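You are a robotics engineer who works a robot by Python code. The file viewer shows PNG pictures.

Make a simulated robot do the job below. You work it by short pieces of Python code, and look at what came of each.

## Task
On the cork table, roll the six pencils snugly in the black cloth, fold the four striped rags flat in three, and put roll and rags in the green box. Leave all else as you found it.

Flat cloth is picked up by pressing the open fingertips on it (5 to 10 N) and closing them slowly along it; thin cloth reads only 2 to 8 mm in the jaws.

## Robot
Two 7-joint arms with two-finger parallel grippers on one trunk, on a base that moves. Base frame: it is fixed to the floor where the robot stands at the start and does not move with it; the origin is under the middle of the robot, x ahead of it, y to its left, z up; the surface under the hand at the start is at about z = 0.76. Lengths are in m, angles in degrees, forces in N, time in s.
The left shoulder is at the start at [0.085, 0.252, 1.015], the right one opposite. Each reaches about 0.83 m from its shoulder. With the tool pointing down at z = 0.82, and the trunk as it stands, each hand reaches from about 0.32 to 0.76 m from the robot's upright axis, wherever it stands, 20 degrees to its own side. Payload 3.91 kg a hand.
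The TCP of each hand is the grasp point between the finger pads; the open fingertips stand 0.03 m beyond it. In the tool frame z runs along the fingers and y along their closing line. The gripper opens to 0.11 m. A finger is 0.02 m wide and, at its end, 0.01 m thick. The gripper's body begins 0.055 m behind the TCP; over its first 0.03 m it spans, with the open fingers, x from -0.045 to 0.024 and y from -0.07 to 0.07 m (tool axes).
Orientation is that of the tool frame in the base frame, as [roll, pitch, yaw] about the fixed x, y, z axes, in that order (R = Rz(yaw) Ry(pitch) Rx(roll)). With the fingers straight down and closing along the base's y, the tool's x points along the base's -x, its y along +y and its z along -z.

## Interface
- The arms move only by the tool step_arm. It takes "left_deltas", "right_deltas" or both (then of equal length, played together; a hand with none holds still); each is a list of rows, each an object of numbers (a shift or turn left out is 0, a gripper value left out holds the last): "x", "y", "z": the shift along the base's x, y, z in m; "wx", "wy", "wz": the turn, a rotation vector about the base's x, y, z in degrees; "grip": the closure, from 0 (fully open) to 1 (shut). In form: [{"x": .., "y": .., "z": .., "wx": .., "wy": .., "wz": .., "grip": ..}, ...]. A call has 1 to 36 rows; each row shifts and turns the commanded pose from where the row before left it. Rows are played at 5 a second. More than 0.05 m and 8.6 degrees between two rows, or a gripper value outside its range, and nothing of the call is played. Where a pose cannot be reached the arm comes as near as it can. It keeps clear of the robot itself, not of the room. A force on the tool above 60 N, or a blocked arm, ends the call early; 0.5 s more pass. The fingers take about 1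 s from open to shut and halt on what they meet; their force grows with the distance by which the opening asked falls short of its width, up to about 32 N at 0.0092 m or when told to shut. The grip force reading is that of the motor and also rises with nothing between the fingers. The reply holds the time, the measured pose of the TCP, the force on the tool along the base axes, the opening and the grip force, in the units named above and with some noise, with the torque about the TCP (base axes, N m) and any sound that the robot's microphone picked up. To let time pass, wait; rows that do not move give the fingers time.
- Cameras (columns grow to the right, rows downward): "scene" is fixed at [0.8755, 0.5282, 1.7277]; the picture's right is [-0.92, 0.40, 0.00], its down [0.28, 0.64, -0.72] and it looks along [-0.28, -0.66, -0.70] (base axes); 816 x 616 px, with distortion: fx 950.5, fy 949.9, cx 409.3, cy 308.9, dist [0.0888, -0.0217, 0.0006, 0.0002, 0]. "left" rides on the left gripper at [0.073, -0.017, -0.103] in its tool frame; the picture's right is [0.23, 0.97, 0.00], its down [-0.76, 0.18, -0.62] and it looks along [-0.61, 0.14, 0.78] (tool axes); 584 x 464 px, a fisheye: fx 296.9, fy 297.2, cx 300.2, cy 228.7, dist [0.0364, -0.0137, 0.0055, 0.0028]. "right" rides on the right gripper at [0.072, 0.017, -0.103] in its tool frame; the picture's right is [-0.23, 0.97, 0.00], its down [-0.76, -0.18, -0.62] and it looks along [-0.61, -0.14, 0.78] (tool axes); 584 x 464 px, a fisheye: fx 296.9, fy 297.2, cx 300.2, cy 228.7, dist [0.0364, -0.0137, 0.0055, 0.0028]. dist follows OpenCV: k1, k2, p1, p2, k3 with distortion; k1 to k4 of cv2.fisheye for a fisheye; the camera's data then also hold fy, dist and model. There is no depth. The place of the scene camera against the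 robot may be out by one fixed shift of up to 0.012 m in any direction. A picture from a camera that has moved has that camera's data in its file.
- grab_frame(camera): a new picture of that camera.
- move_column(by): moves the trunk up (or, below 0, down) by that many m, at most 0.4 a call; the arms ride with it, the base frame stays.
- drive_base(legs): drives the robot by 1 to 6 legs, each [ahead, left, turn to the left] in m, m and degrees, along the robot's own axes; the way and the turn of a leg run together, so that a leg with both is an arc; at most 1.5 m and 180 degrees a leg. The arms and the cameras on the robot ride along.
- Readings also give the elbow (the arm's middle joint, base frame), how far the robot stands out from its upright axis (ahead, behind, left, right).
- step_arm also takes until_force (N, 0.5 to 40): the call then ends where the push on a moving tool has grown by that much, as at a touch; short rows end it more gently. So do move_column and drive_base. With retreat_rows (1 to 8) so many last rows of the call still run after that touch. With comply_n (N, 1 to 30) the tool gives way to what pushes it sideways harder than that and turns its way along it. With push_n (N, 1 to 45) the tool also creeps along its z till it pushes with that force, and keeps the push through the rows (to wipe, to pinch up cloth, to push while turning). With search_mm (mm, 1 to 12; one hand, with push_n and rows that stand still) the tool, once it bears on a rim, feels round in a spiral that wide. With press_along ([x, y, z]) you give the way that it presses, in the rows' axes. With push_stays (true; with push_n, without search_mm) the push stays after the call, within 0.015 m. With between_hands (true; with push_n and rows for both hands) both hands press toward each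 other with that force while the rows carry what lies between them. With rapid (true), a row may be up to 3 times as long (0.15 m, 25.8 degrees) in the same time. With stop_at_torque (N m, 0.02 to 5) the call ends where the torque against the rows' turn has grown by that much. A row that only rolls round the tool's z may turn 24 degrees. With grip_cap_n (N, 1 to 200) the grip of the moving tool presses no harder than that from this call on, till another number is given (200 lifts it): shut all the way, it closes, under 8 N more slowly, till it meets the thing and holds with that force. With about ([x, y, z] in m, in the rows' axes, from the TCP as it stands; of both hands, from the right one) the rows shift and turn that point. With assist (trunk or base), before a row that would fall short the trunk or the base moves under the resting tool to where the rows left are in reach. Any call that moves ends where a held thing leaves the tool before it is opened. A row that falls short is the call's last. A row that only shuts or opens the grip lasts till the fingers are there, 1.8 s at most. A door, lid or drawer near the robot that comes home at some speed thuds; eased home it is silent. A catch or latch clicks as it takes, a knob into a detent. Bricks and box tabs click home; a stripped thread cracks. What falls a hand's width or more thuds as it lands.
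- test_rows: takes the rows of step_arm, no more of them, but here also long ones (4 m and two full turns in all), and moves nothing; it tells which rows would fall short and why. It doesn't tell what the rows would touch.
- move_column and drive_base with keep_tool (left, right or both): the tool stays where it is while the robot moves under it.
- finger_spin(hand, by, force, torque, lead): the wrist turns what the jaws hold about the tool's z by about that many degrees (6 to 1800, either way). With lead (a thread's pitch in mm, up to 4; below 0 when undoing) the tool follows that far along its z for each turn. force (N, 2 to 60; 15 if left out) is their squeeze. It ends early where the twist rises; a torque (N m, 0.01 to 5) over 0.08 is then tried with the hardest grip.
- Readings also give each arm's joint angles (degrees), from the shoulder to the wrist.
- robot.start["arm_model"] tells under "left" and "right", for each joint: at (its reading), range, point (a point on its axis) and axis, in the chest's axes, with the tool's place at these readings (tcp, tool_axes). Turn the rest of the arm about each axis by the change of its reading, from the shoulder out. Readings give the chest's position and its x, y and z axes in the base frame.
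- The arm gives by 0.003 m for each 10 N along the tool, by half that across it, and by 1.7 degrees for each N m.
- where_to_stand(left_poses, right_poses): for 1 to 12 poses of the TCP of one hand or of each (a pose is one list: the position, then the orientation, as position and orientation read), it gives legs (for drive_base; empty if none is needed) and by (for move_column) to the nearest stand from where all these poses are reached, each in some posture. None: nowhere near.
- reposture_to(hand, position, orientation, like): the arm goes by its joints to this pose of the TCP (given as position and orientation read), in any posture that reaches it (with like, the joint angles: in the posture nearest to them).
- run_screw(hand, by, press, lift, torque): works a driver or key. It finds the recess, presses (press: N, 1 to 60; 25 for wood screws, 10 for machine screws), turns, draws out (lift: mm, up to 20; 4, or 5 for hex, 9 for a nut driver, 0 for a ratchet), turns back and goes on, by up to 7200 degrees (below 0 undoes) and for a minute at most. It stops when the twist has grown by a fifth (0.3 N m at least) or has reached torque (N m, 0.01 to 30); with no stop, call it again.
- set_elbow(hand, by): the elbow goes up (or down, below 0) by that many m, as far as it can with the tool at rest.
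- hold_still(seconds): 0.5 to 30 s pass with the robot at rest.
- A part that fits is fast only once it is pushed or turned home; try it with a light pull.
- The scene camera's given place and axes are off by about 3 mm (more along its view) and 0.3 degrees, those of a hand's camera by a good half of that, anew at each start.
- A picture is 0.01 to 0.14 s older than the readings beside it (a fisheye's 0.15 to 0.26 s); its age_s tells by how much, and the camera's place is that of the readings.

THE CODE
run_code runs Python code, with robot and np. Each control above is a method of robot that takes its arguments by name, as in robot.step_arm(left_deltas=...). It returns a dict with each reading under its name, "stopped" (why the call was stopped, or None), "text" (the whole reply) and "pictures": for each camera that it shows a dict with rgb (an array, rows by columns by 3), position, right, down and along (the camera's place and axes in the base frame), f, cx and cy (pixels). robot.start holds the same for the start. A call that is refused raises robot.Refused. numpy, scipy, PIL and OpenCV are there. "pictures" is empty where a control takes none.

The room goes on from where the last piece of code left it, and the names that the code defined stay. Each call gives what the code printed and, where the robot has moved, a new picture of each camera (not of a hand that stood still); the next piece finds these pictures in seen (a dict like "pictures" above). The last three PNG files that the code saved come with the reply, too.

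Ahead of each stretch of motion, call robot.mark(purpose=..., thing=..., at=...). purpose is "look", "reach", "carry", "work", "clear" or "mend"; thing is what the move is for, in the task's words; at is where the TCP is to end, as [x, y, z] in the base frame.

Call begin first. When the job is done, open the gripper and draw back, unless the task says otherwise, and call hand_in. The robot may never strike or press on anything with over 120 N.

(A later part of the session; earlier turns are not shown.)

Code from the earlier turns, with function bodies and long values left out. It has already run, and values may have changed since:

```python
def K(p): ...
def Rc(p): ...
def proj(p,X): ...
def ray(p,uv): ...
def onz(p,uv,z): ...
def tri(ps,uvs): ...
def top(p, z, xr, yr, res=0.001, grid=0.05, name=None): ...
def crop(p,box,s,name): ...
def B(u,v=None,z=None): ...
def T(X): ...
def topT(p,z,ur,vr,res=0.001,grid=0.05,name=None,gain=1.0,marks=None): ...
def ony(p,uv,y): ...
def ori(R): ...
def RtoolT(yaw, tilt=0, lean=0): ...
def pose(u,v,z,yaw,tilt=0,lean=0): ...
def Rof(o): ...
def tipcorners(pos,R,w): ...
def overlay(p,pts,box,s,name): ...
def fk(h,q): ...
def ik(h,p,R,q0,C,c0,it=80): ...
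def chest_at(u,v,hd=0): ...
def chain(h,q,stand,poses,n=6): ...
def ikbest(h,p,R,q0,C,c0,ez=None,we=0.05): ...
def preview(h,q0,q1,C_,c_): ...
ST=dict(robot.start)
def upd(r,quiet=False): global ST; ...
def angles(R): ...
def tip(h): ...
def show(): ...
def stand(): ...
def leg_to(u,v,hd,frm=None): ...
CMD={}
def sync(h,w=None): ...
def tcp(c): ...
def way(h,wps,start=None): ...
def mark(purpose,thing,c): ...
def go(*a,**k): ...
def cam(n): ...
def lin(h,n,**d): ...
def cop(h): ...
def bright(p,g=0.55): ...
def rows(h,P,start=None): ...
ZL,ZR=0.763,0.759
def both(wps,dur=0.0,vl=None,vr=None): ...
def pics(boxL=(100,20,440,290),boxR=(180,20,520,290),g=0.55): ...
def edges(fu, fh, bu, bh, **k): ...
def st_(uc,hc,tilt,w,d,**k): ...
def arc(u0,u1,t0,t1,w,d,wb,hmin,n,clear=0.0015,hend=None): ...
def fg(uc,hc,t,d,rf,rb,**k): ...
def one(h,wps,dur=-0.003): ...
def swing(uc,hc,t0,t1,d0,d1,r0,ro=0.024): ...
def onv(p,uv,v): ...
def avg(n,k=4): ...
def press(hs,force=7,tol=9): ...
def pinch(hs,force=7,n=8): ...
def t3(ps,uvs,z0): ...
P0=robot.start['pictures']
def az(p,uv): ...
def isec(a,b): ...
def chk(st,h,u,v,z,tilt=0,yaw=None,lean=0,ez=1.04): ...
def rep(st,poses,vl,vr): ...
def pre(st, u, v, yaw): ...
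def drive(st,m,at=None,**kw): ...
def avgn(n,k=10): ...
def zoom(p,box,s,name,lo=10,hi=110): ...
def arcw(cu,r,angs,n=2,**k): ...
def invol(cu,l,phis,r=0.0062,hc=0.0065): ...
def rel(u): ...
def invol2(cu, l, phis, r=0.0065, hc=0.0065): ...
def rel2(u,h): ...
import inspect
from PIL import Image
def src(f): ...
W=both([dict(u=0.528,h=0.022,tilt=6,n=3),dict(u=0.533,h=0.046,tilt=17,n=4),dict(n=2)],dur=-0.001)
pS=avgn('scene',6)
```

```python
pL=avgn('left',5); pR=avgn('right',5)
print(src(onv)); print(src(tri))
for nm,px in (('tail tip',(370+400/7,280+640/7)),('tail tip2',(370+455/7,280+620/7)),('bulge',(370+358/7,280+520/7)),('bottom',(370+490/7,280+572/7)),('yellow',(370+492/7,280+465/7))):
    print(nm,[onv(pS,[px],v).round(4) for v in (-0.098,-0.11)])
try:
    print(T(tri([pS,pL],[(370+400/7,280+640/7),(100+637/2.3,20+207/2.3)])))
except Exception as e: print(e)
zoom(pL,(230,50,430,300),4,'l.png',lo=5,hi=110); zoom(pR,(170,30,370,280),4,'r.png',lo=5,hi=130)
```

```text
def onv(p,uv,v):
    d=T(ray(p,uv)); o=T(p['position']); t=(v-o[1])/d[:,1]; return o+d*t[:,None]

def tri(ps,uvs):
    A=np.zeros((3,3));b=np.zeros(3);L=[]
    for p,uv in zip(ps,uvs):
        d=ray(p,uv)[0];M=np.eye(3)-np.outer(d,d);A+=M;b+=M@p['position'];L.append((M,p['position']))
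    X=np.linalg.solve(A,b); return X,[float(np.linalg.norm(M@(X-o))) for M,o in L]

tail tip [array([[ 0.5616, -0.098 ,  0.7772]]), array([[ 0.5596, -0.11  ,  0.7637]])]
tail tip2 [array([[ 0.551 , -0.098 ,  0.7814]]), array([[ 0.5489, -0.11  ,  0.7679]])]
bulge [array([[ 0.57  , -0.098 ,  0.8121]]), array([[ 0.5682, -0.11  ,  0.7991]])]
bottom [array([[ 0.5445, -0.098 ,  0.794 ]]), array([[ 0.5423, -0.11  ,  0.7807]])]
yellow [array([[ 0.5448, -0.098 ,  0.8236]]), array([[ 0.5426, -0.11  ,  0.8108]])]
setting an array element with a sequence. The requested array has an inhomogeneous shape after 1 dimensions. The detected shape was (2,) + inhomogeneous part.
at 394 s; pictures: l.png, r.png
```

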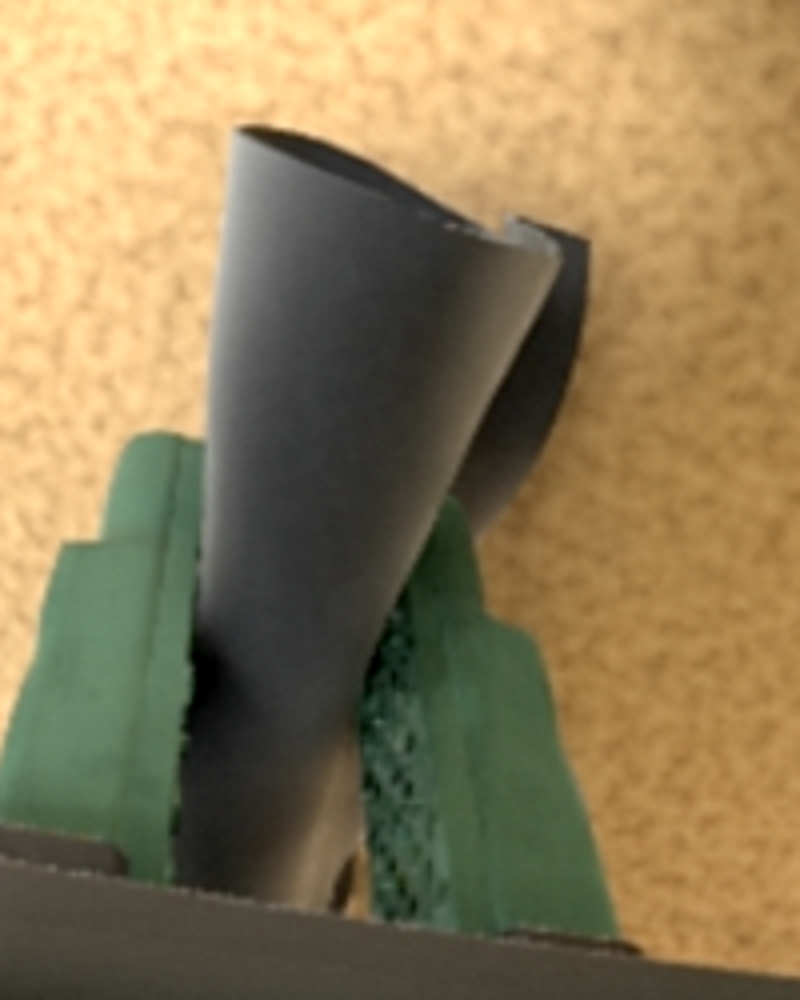

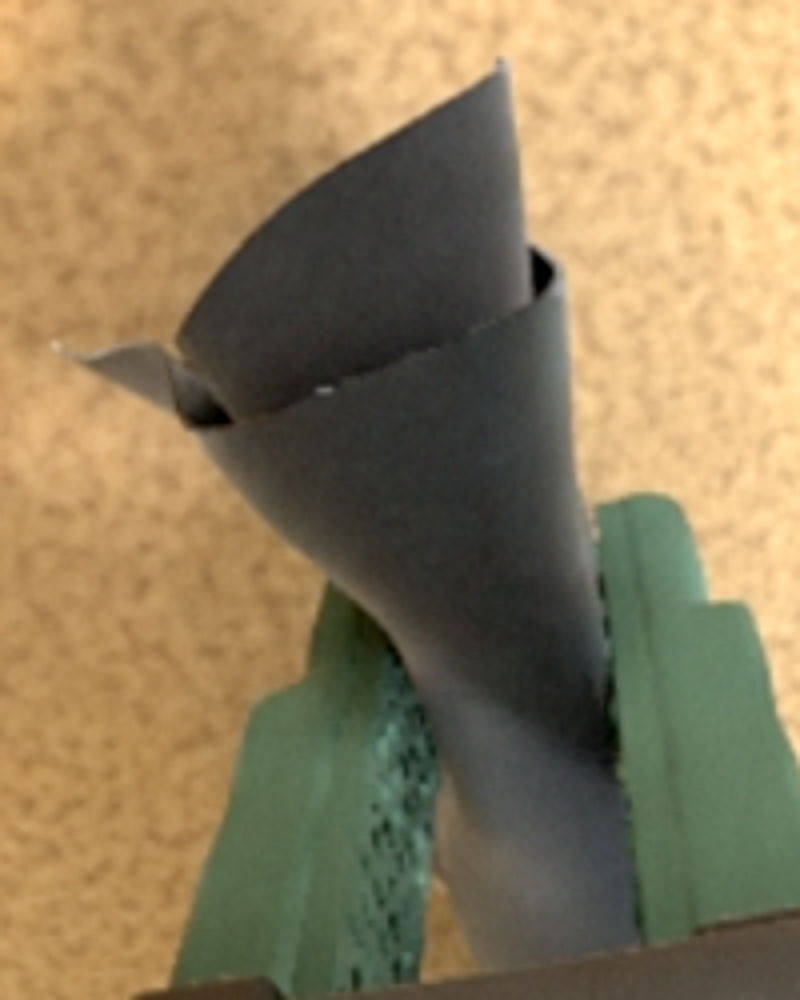

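```python
print(T(tri([pS,pL],[(428,371),(377.5,110)])[0]))
W=both([dict(u=0.540,h=0.031,tilt=18,n=3),dict(u=0.562,h=0.018,tilt=17,n=4),dict(u=0.590,h=0.0105,tilt=12,n=5),dict(u=0.598,h=0.0065,tilt=5,n=3),dict(n=2)],dur=-0.001)
go(**W,test=True)
r=go(**W,m=('work','roll the pencils in the black cloth'))
pS=avgn('scene',6); zoom(pS,(330,280,470,400),7,'s.png',lo=5,hi=130)
pics()
```

```text
[ 0.55913158 -0.10117765  0.77407954]
every row is in reach
 t=397.0 left tip [ 0.5978 -0.141   0.771 ] err [-0.2  0.3  1.5] ang [90.   4.5  0.1] w 0.0216 gf 5.9 F [-0.3 -0.6  1.8] q [121  10 -89  80  90 -92 -21]
 t=397.0 right tip [ 0.5968 -0.261   0.7673] err [-0.2  0.6  1.8] ang [-89.7   4.8   0.4] w 0.0224 gf 3.3 F [-2.7 -0.   2. ] q [123  28 -93  92  93 -88 -25]
at 398 s; pictures: scene, right, left, s.png, hands.png
```

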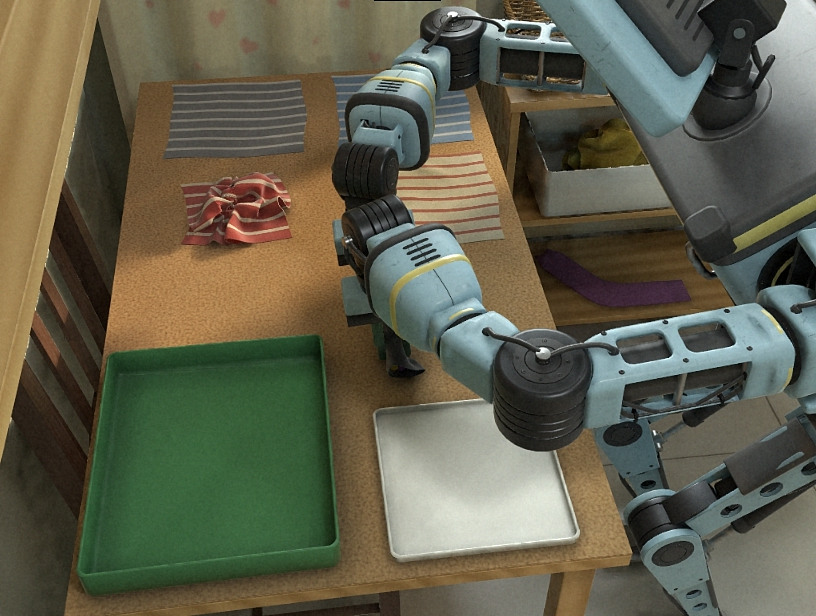

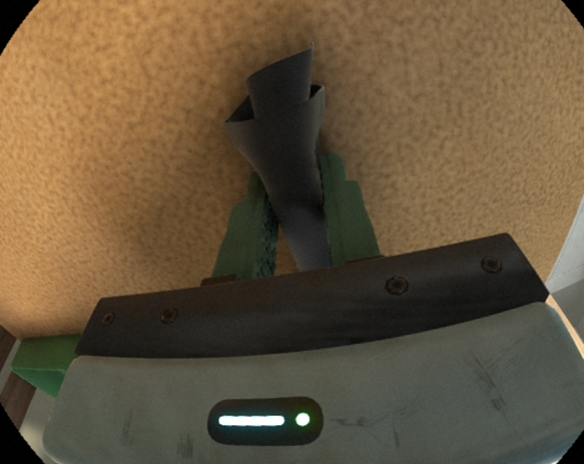

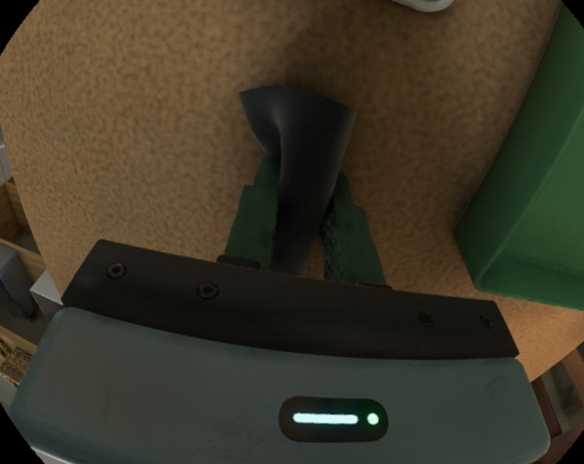

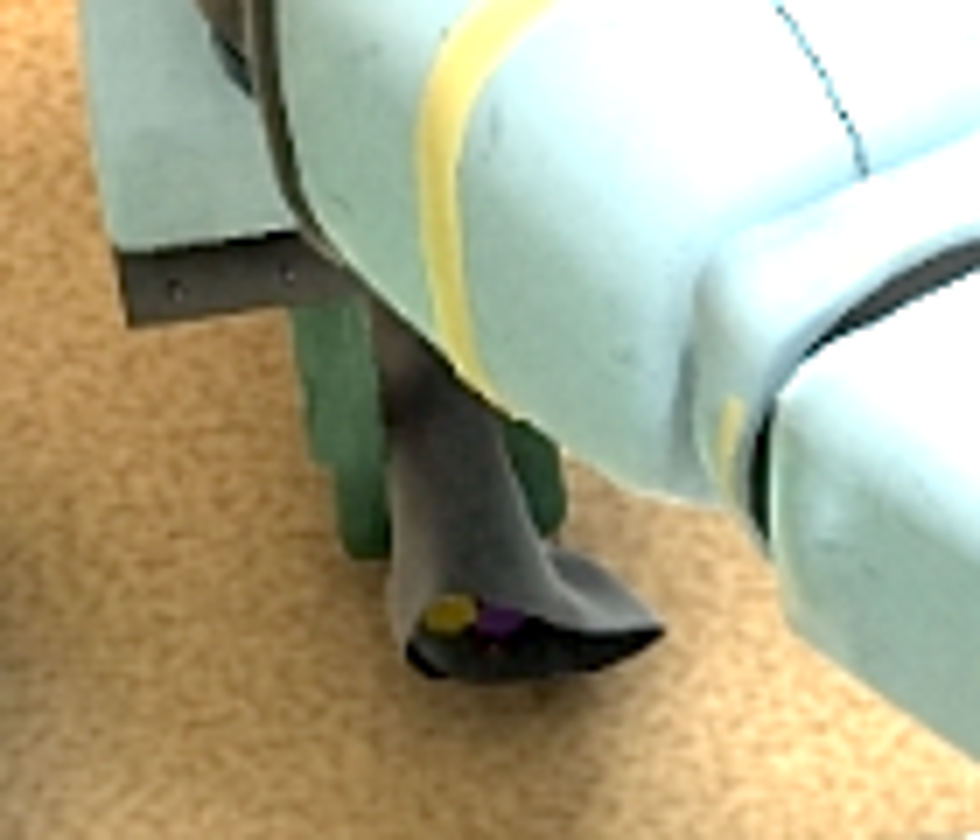

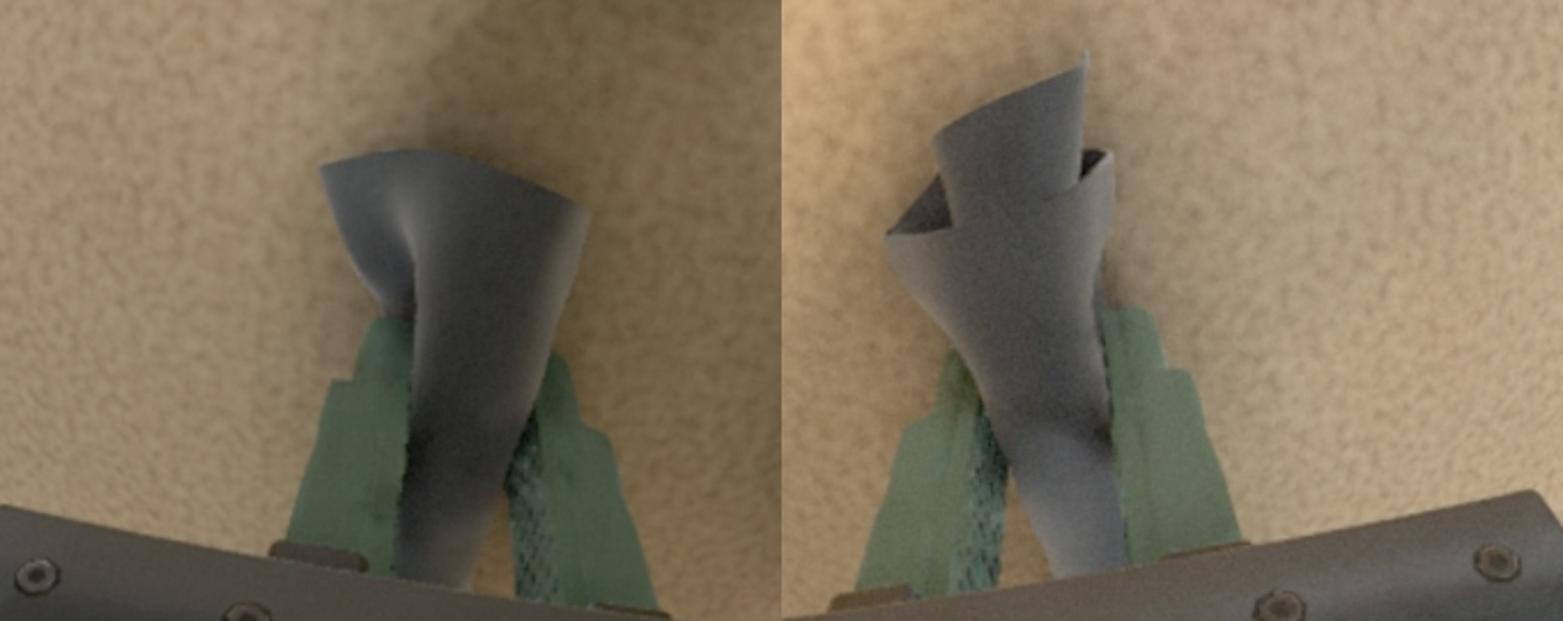

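```python
W=both([dict(u=0.597,h=0.008,tilt=2,w=0.026,n=2),dict(u=0.596,h=0.008,tilt=0,w=0.040,n=5),dict(n=3)],dur=-0.001)
r=go(**W,m=('clear','roll of pencils'))
pS=avgn('scene',6); zoom(pS,(330,280,470,400),7,'s.png',lo=5,hi=130)
pics()
```

```text
t=400.2 left tip [ 0.5969 -0.1412  0.7706] err [ 0.9  0.1 -0.4] ang [90.  -0.7  0.3] w 0.0398 gf 0.1 F [ 0.  -0.4 -0.5] q [121  12 -90  86  86 -90 -17]
 t=400.2 right tip [ 0.5961 -0.2611  0.7681] err [1.1 0.4 1.1] ang [-90.   -0.2   0.5] w 0.0400 gf 0.4 F [ 0.   0.  -0.2] q [124  30 -93  98  88 -86 -21]
at 401 s; pictures: scene, right, left, s.png, hands.png
```

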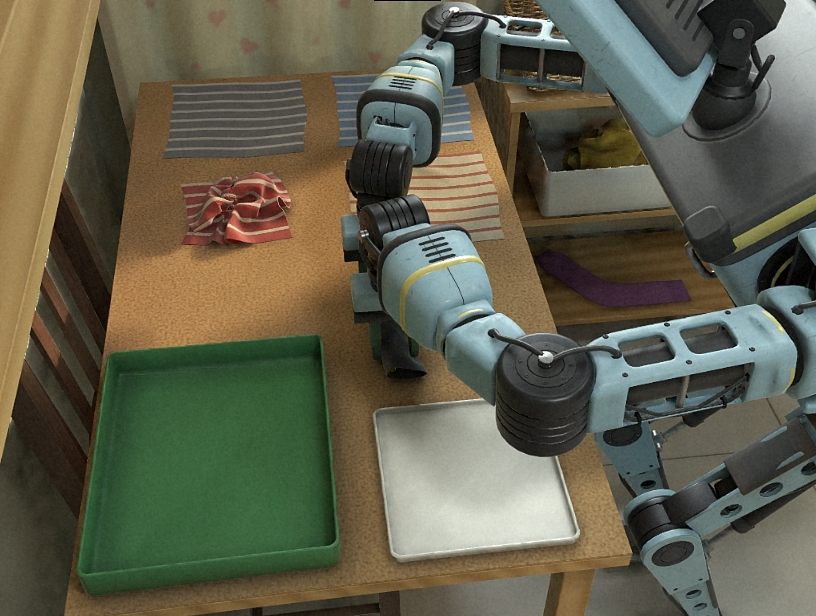

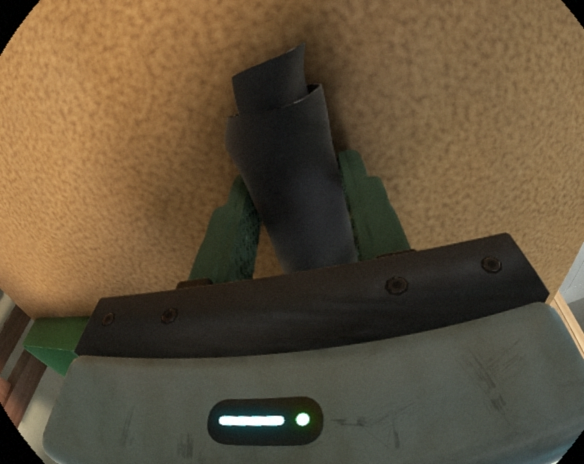

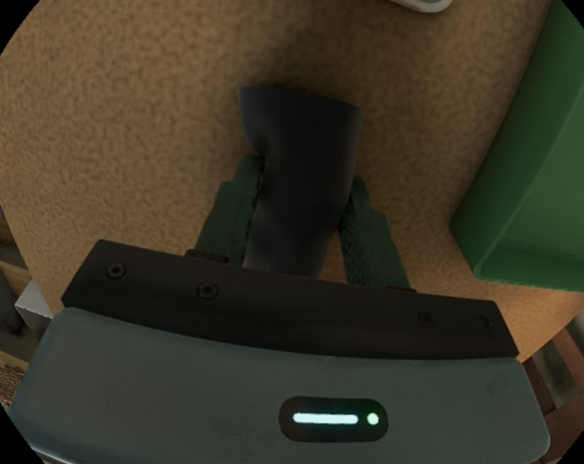

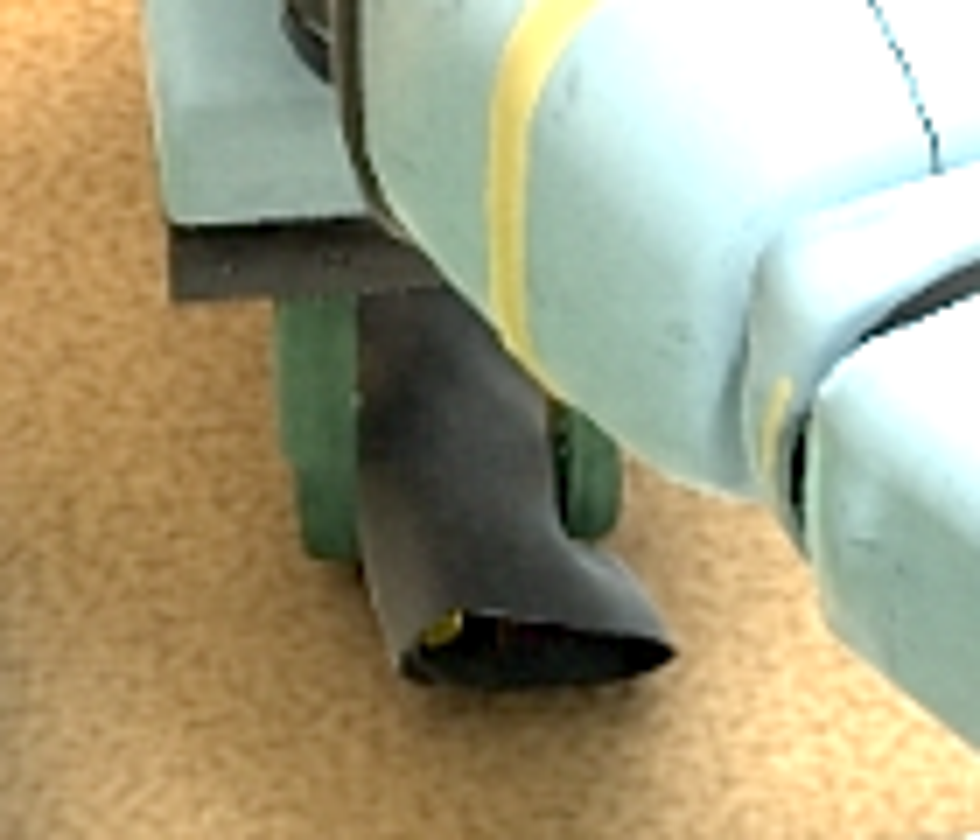

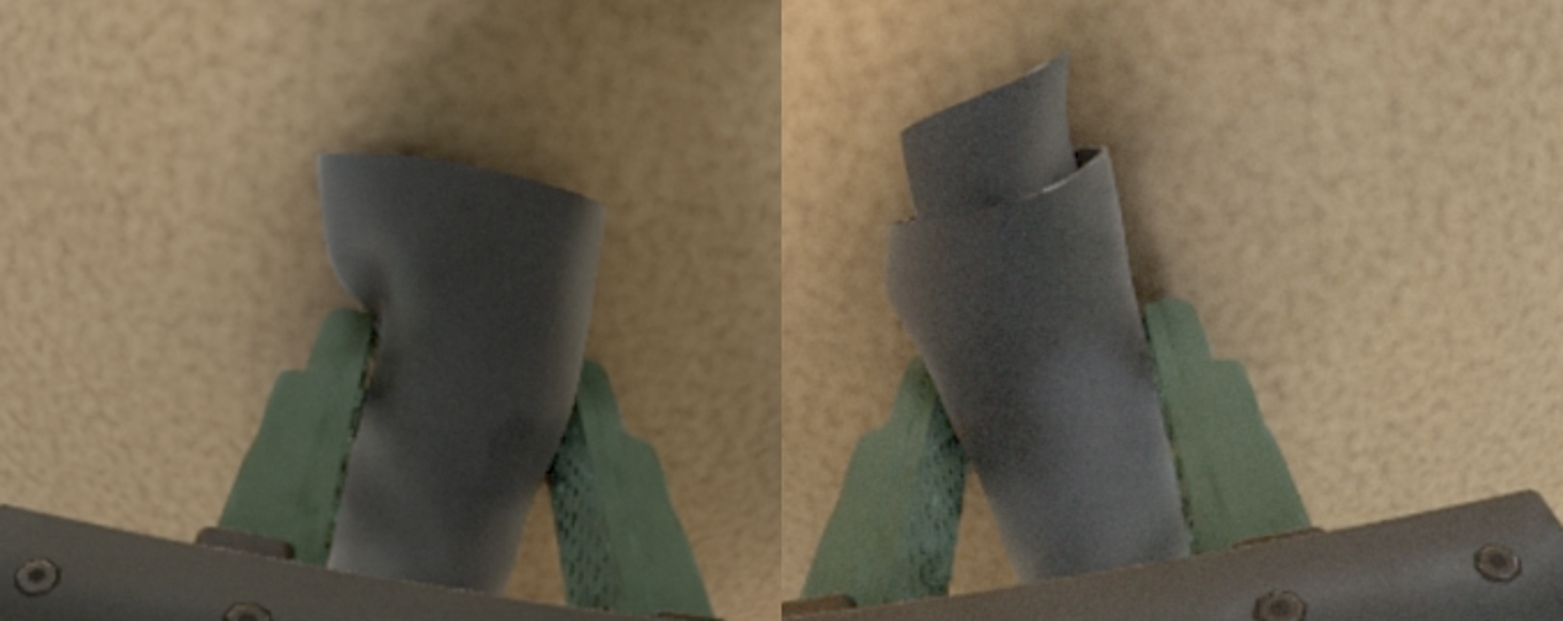

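```python
W=both([dict(u=0.594,h=0.011,w=0.058,n=3),dict(u=0.590,h=0.045,w=0.062,n=3),dict(u=0.560,h=0.085,w=0.062,n=3),dict(n=1)],dur=-0.001)
r=go(**W,m=('clear','roll of pencils'))
pS=avgn('scene',6); zoom(pS,(330,280,470,400),7,'s.png',lo=5,hi=130)
pL=avgn('left',4); pR=avgn('right',4)
a=topT({**pL,'rgb':pL['rgb'].astype(np.uint8)},0.775,(0.53,0.66),(-0.21,-0.07),0.00025,grid=0.02,gain=1.8)
b=topT({**pR,'rgb':pR['rgb'].astype(np.uint8)},0.771,(0.53,0.66),(-0.35,-0.21),0.00025,grid=0.02,gain=1.8)
Image.fromarray(np.hstack([a,b])).save('top.png')
```

```text
t=403.2 left tip [ 0.5604 -0.1411  0.8473] err [ 0.4  0.2 -0.7] ang [90.  -0.7  0.2] w 0.0619 gf 0.2 F [-0.2 -0.2 -0.5] q [128  14 -84  94  93 -96 -10]
 t=403.2 right tip [ 0.5598 -0.2618  0.8445] err [ 0.8 -0.3  0.5] ang [-90.1  -0.2   0.5] w 0.0619 gf 0.1 F [ 0.3 -0.2  0. ] q [131  32 -89 106  96 -92 -15]
at 403 s; pictures: scene, right, left, s.png, top.png
```

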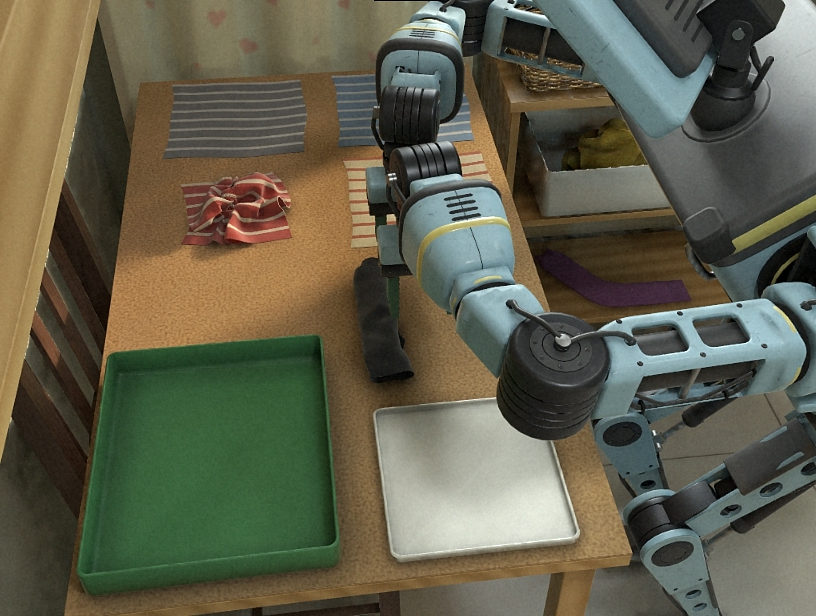

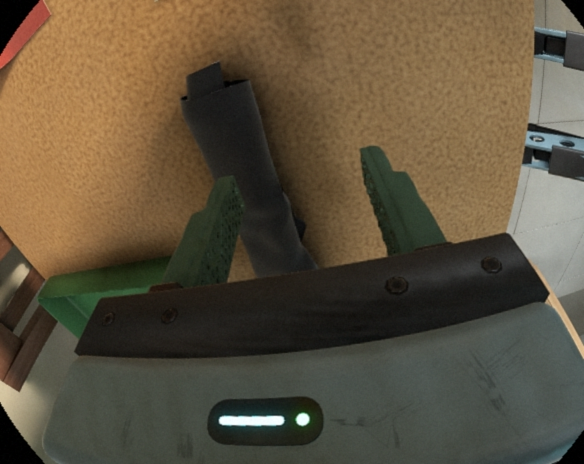

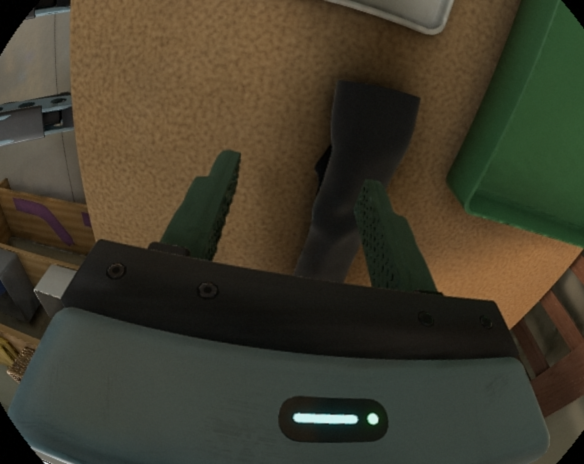

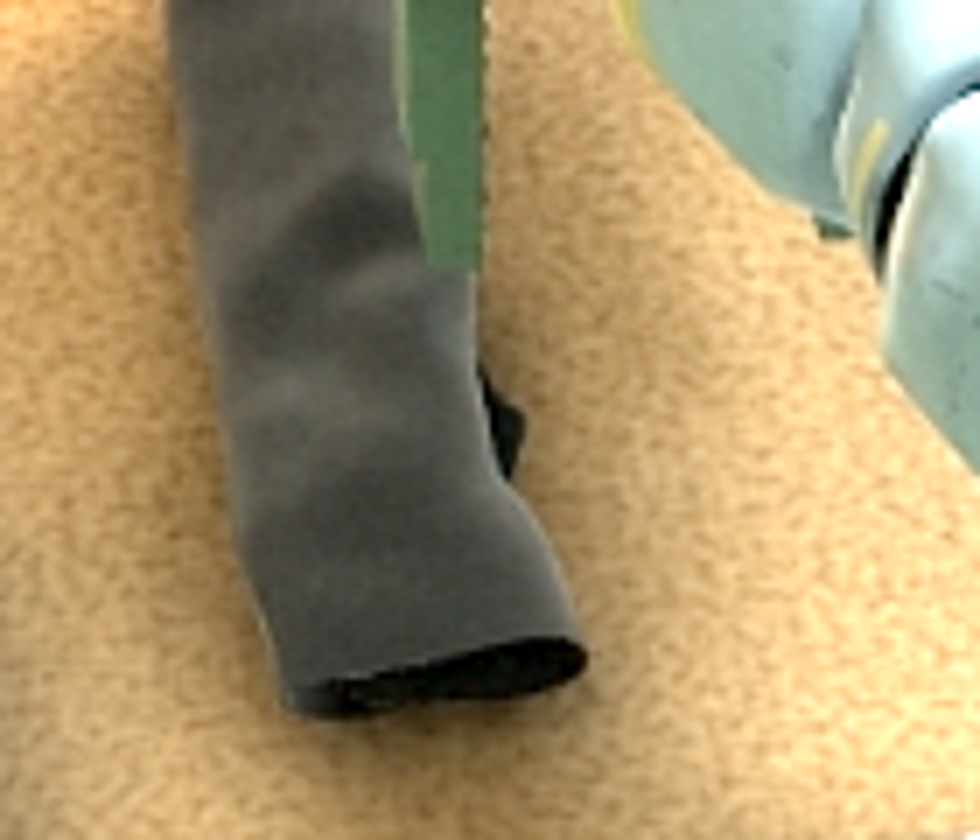

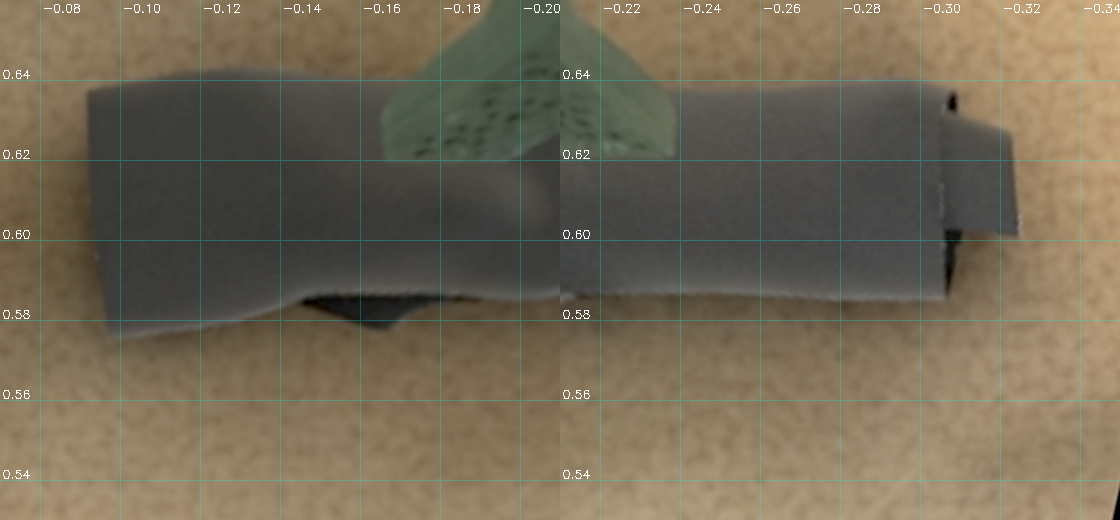

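```python
import time
t0=time.time()
pinchP=[(0.466,0.763,0),(0.466,0.91,0)]
layP=[(0.53,0.905,0),(0.45,0.83,0),(0.51,0.78,18),(0.55,0.79,5)]
blueP=[(0.466,0.763,0),(0.53,0.83,0),(0.60,0.78,18),(0.64,0.79,5)]
for st in [(0.065,-0.30,-19),(0.05,-0.33,-15),(0.05,-0.36,-10),(0.05,-0.40,-5),(0.065,-0.33,-22),(0.065,-0.38,-19),(0.08,-0.36,-25)]:
    print(st,'cream pinch',rep(st,pinchP,-0.427,-0.557),'lay',rep(st,layP,-0.30,-0.43),'blue',rep(st,blueP,-0.55,-0.68),round(time.time()-t0))
print(ST.keys()); print(ST['stands out ahead, behind, left, right'] if 'stands out ahead, behind, left, right' in ST else '')
```

```text
(0.065, -0.3, -19) cream pinch (np.float64(21.4), 90, np.float64(0.29), np.float64(-0.81)) lay (np.float64(10.5), 79, np.float64(0.35), np.float64(-0.72)) blue (np.float64(7.5), 25, np.float64(0.22), np.float64(-0.86)) 2
(0.05, -0.33, -15) cream pinch (np.float64(21.5), 90, np.float64(0.31), np.float64(-0.82)) lay (np.float64(12.7), 77, np.float64(0.37), np.float64(-0.73)) blue (np.float64(-2.7), 12, np.float64(0.24), np.float64(-0.88)) 3
(0.05, -0.36, -10) cream pinch (np.float64(21.3), 90, np.float64(0.35), np.float64(-0.84)) lay (np.float64(13.9), 81, np.float64(0.4), np.float64(-0.73)) blue (np.float64(-5.6), 16, np.float64(0.26), np.float64(-0.91)) 5
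(0.05, -0.4, -5) cream pinch (np.float64(21.3), 90, np.float64(0.39), np.float64(-0.85)) lay (np.float64(14.6), 83, np.float64(0.43), np.float64(-0.74)) blue (np.float64(-4.4), 20, np.float64(0.3), np.float64(-0.94)) 6
(0.065, -0.33, -22) cream pinch (np.float64(22.1), 90, np.float64(0.3), np.float64(-0.81)) lay (np.float64(3.8), 72, np.float64(0.35), np.float64(-0.72)) blue (np.float64(17.3), 38, np.float64(0.23), np.float64(-0.87)) 7
(0.065, -0.38, -19) cream pinch (np.float64(19.7), 90, np.float64(0.34), np.float64(-0.83)) lay (np.float64(0.9), 70, np.float64(0.38), np.float64(-0.73)) blue (np.float64(19.9), 50, np.float64(0.27), np.float64(-0.91)) 9
(0.08, -0.36, -25) cream pinch (np.float64(15.1), 90, np.float64(0.32), np.float64(-0.82)) lay (np.float64(-20.6), 69, np.float64(0.36), np.float64(-0.73)) blue (np.float64(17.9), 41, np.float64(0.25), np.float64(-0.89)) 10
dict_keys(['stopped', 'text', 't', 'left_position', 'left_orientation', 'left_force', 'left_ft_torque', 'left_gripper_width', 'left_grip_force', 'left_joint angles', 'left_elbow', 'right_position', 'right_orientation', 'right_force', 'right_ft_torque', 'right_gripper_width', 'right_grip_force', 'right_joint angles', 'right_elbow', 'trunk travel left (down, up)', 'robot x, y, heading', 'stands out', 'chest position', 'chest axes', 'pictures', 'arm_model', "left joints allow a turn about the tool's z of", 'stopped in row 6 (left hand)', 'left_mean force', 'right_mean force', 'stopped in row 7 (left hand)', "right joints allow a turn about the tool's z of", 'stopped in row 1 (right hand)', 'stopped in row 5 (right hand)', 'stopped in row 8 (left hand)', 'stopped in row 10 (left hand)', 'stopped in row 3 (left hand)', 'stopped in row 5 (left hand)'])
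at 403 s; pictures: none, as the robot has not moved
```

```python
print(ST['stands out'])
crop(P0['scene'],(440,0,816,260),3,'c.png')
st=(0.065,-0.31,-20)
print('cream pinch',rep(st,pinchP,-0.427,-0.557),'lay',rep(st,layP,-0.305,-0.435),'blue',rep(st,blueP,-0.555,-0.685))
print(leg_to(*st))
for px in [(552,88),(520,82),(575,75),(505,10),(540,8)]:
    print(px,[T(onz(P0['scene'],[px],z)[0]).round(3) for z in (0.72,0.85)])
```

```text
[0.55, 0.32, 0.36, 0.47]
cream pinch (np.float64(21.7), 90, np.float64(0.3), np.float64(-0.81)) lay (np.float64(8.9), 77, np.float64(0.35), np.float64(-0.73)) blue (np.float64(12.9), 34, np.float64(0.22), np.float64(-0.87))
[0.028649375074498825, -0.15603138167048208, -20.4]
(552, 88) [array([ 0.199, -0.863,  0.72 ]), array([ 0.263, -0.655,  0.85 ])]
(520, 82) [array([ 0.256, -0.894,  0.72 ]), array([ 0.313, -0.682,  0.85 ])]
(575, 75) [array([ 0.142, -0.904,  0.72 ]), array([ 0.213, -0.691,  0.85 ])]
(505, 10) [array([ 0.226, -1.192,  0.72 ]), array([ 0.287, -0.942,  0.85 ])]
(540, 8) [array([ 0.147, -1.19 ,  0.72 ]), array([ 0.218, -0.94 ,  0.85 ])]
at 403 s; pictures: c.png
```

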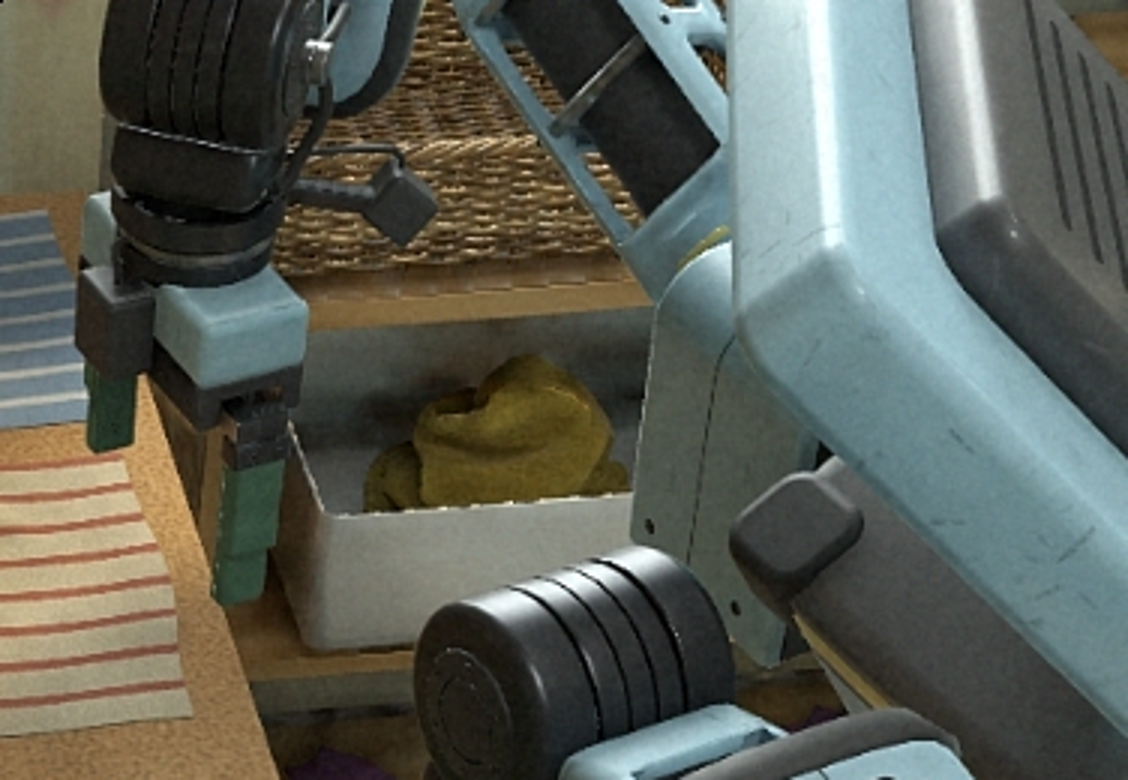

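```python
stB=(0.065,-0.31,-20)
r=drive(stB,('reach','cream striped rag'),at=(0.53,-0.47,0.877))
print(r['text'][:600])
show()
```

```text
stopped None stand [  0.064  -0.31  -19.8  ]
t: 405.5
left_position: [0.3865, -0.5996, 0.8772]
left_orientation: [179.3, -0.2, 53.9]
left_force: [-0.3, -0.2, -0.5]
left_ft_torque: [0.07, -0.04, -0.01]
left_gripper_width: 0.0619
left_grip_force: 0.1
left_joint angles: [127.9, 13.6, -84.5, 94.0, 92.6, -96.1, -9.9]
left_elbow: [0.4918, -0.3121, 1.0328]
right_position: [0.3147, -0.6968, 0.8746]
right_orientation: [-179.8, 0.5, -126.1]
right_force: [-0.2, 0.0, 0.0]
right_ft_torque: [0.02, -0.02, 0.01]
right_gripper_width: 0.0619
right_grip_force: 0.0
right_joint angles: [131.1, 32.2, -88.8, 106.1, 96.1, -92.2, -15.4]
right_elbow: [0.0541, -0.
 t=405.5 left tip [ 0.5355 -0.4717  0.8472] ang [69.7 -0.7 -0.1] w 0.0619 gf 0.1 F [-0.2 -0.3 -0.5] q [128  14 -84  94  93 -96 -10] el [ 0.56 -0.17  1.03]
 t=405.5 right tip [ 0.4927 -0.5846  0.8446] ang [-110.3   -0.4    0.4] w 0.0619 gf 0.0 F [-0.2 -0.1  0. ] q [131  32 -89 106  96 -92 -15] el [ 0.29 -0.82  1.05]
at 406 s; pictures: scene, right, left
```

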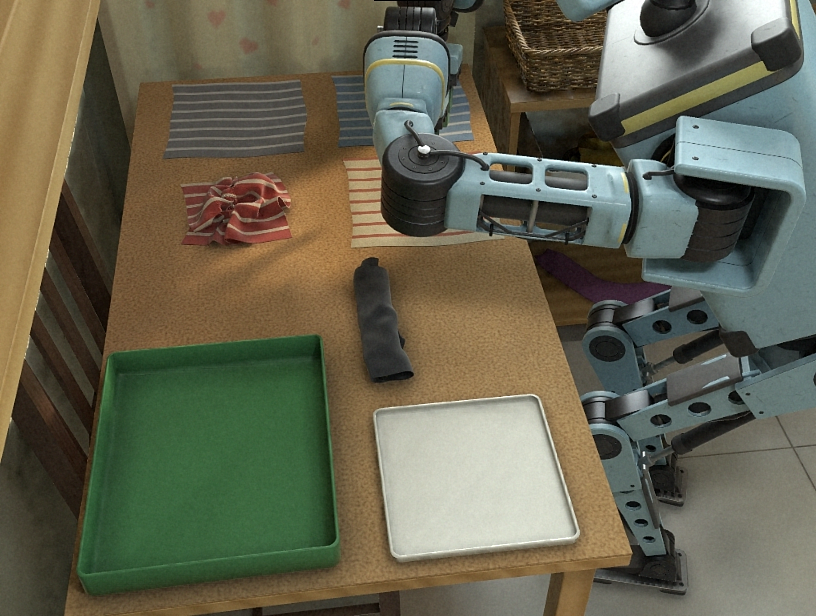

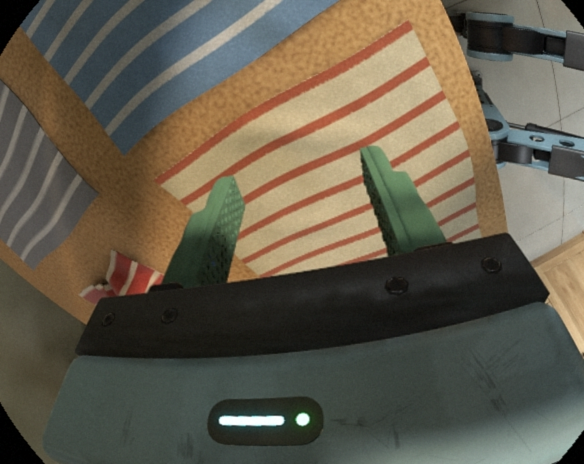

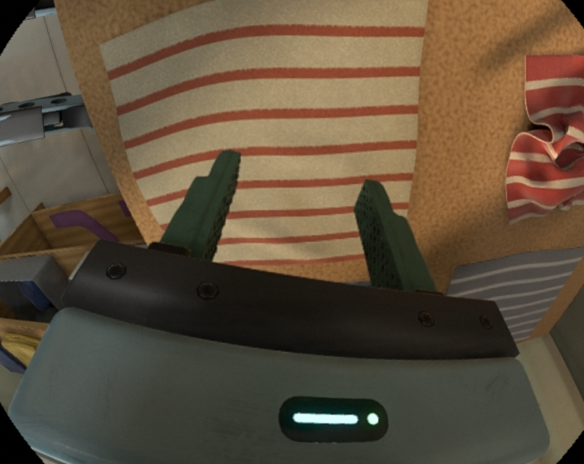

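```python
def u8(p): return {**p,'rgb':np.clip(p['rgb'],0,255).astype(np.uint8)}
pL=u8(avgn('left',3)); pR=u8(avgn('right',3)); pS=u8(avgn('scene',3))
a=topT(pL,0.762,(0.35,0.67),(-0.66,-0.33),0.0006,grid=0.02,gain=1.3)
b=topT(pR,0.758,(0.35,0.67),(-0.70,-0.37),0.0006,grid=0.02,gain=1.3)
Image.fromarray(np.hstack([a,b])).save('top.png')
c=topT(pS,0.76,(0.35,1.0),(-0.92,-0.05),0.0008,grid=0.05,name='ts.png')
```

```text
at 406 s; pictures: top.png, ts.png
```

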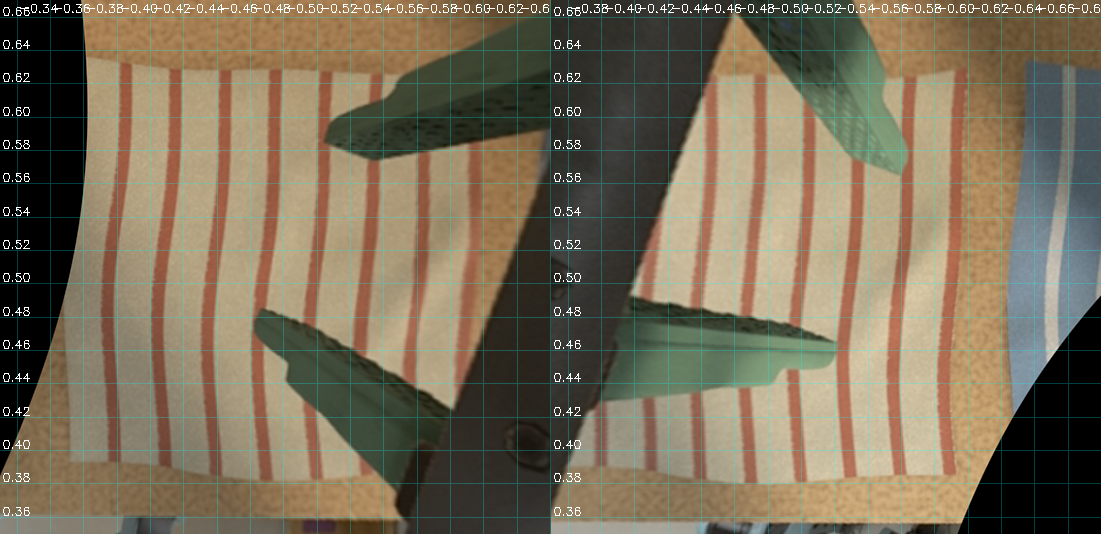

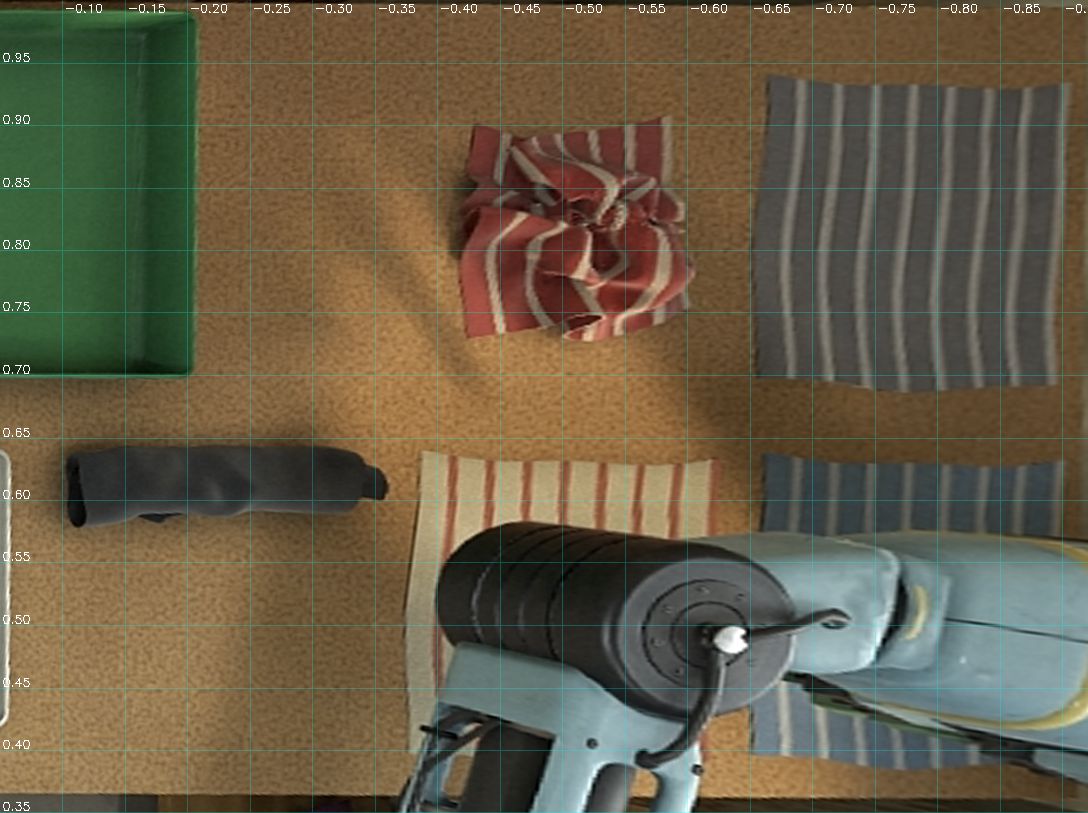

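```python
L=[dict(u=0.472,v=-0.426,z=ZL+0.035,yaw=90,tilt=-0.6,lean=0,w=0.044,n=6),dict(u=0.467,v=-0.424,z=ZL+0.004,n=4),dict(n=1)]
R=[dict(u=0.466,v=-0.555,z=ZR+0.035,yaw=-90,tilt=-0.1,lean=0,w=0.044,n=6),dict(u=0.464,v=-0.554,z=ZR+0.004,n=4),dict(n=1)]
go(L=L,R=R,test=True)
r=go(L=L,R=R,m=('reach','cream striped rag'))
sync('left',0.044); sync('right',0.044)
mark('work','pinch up the cream striped rag',CMD['left'])
press(['left','right'])
show(); pics()
```

```text
every row is in reach
 t=407.9 left tip [ 0.4669 -0.4251  0.767 ] err [-0.1 -1.1  0. ] ang [89.8 -0.4  0.1] w 0.0429 gf 0.0 F [ 0.1 -0.4 -0.5] q [121  20 -90 114  85 -90  24]
 t=407.9 right tip [ 0.4639 -0.555   0.7627] err [-0.1 -1.  -0.3] ang [-90.3  -0.3   0.1] w 0.0429 gf 0.1 F [ 0.1 -0.5  0.1] q [124  31 -94 113  87 -86 -27]
cop {'left': array([-24.4,  -3.9]), 'right': array([-28.9,  -8. ])} [7.2, 6.8]
cop {'left': array([-0.5, -6.7]), 'right': array([-3.3, -8.6])} [5.7, 9.3]
 t=410.3 left tip [ 0.4667 -0.4252  0.7625] ang [89.8  0.   0. ] w 0.0429 gf 0.0 F [0.8 0.1 5.7] q [120  20 -90 114  85 -90  23] el [ 0.56 -0.13  0.99]
 t=410.3 right tip [ 0.464  -0.5553  0.759 ] ang [-90.2   0.3  -0.1] w 0.0429 gf 0.0 F [-1.  -1.2  9.3] q [123  30 -94 112  87 -86 -28] el [ 0.3  -0.81  1.  ]
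at 410 s; pictures: scene, right, left, hands.png
```

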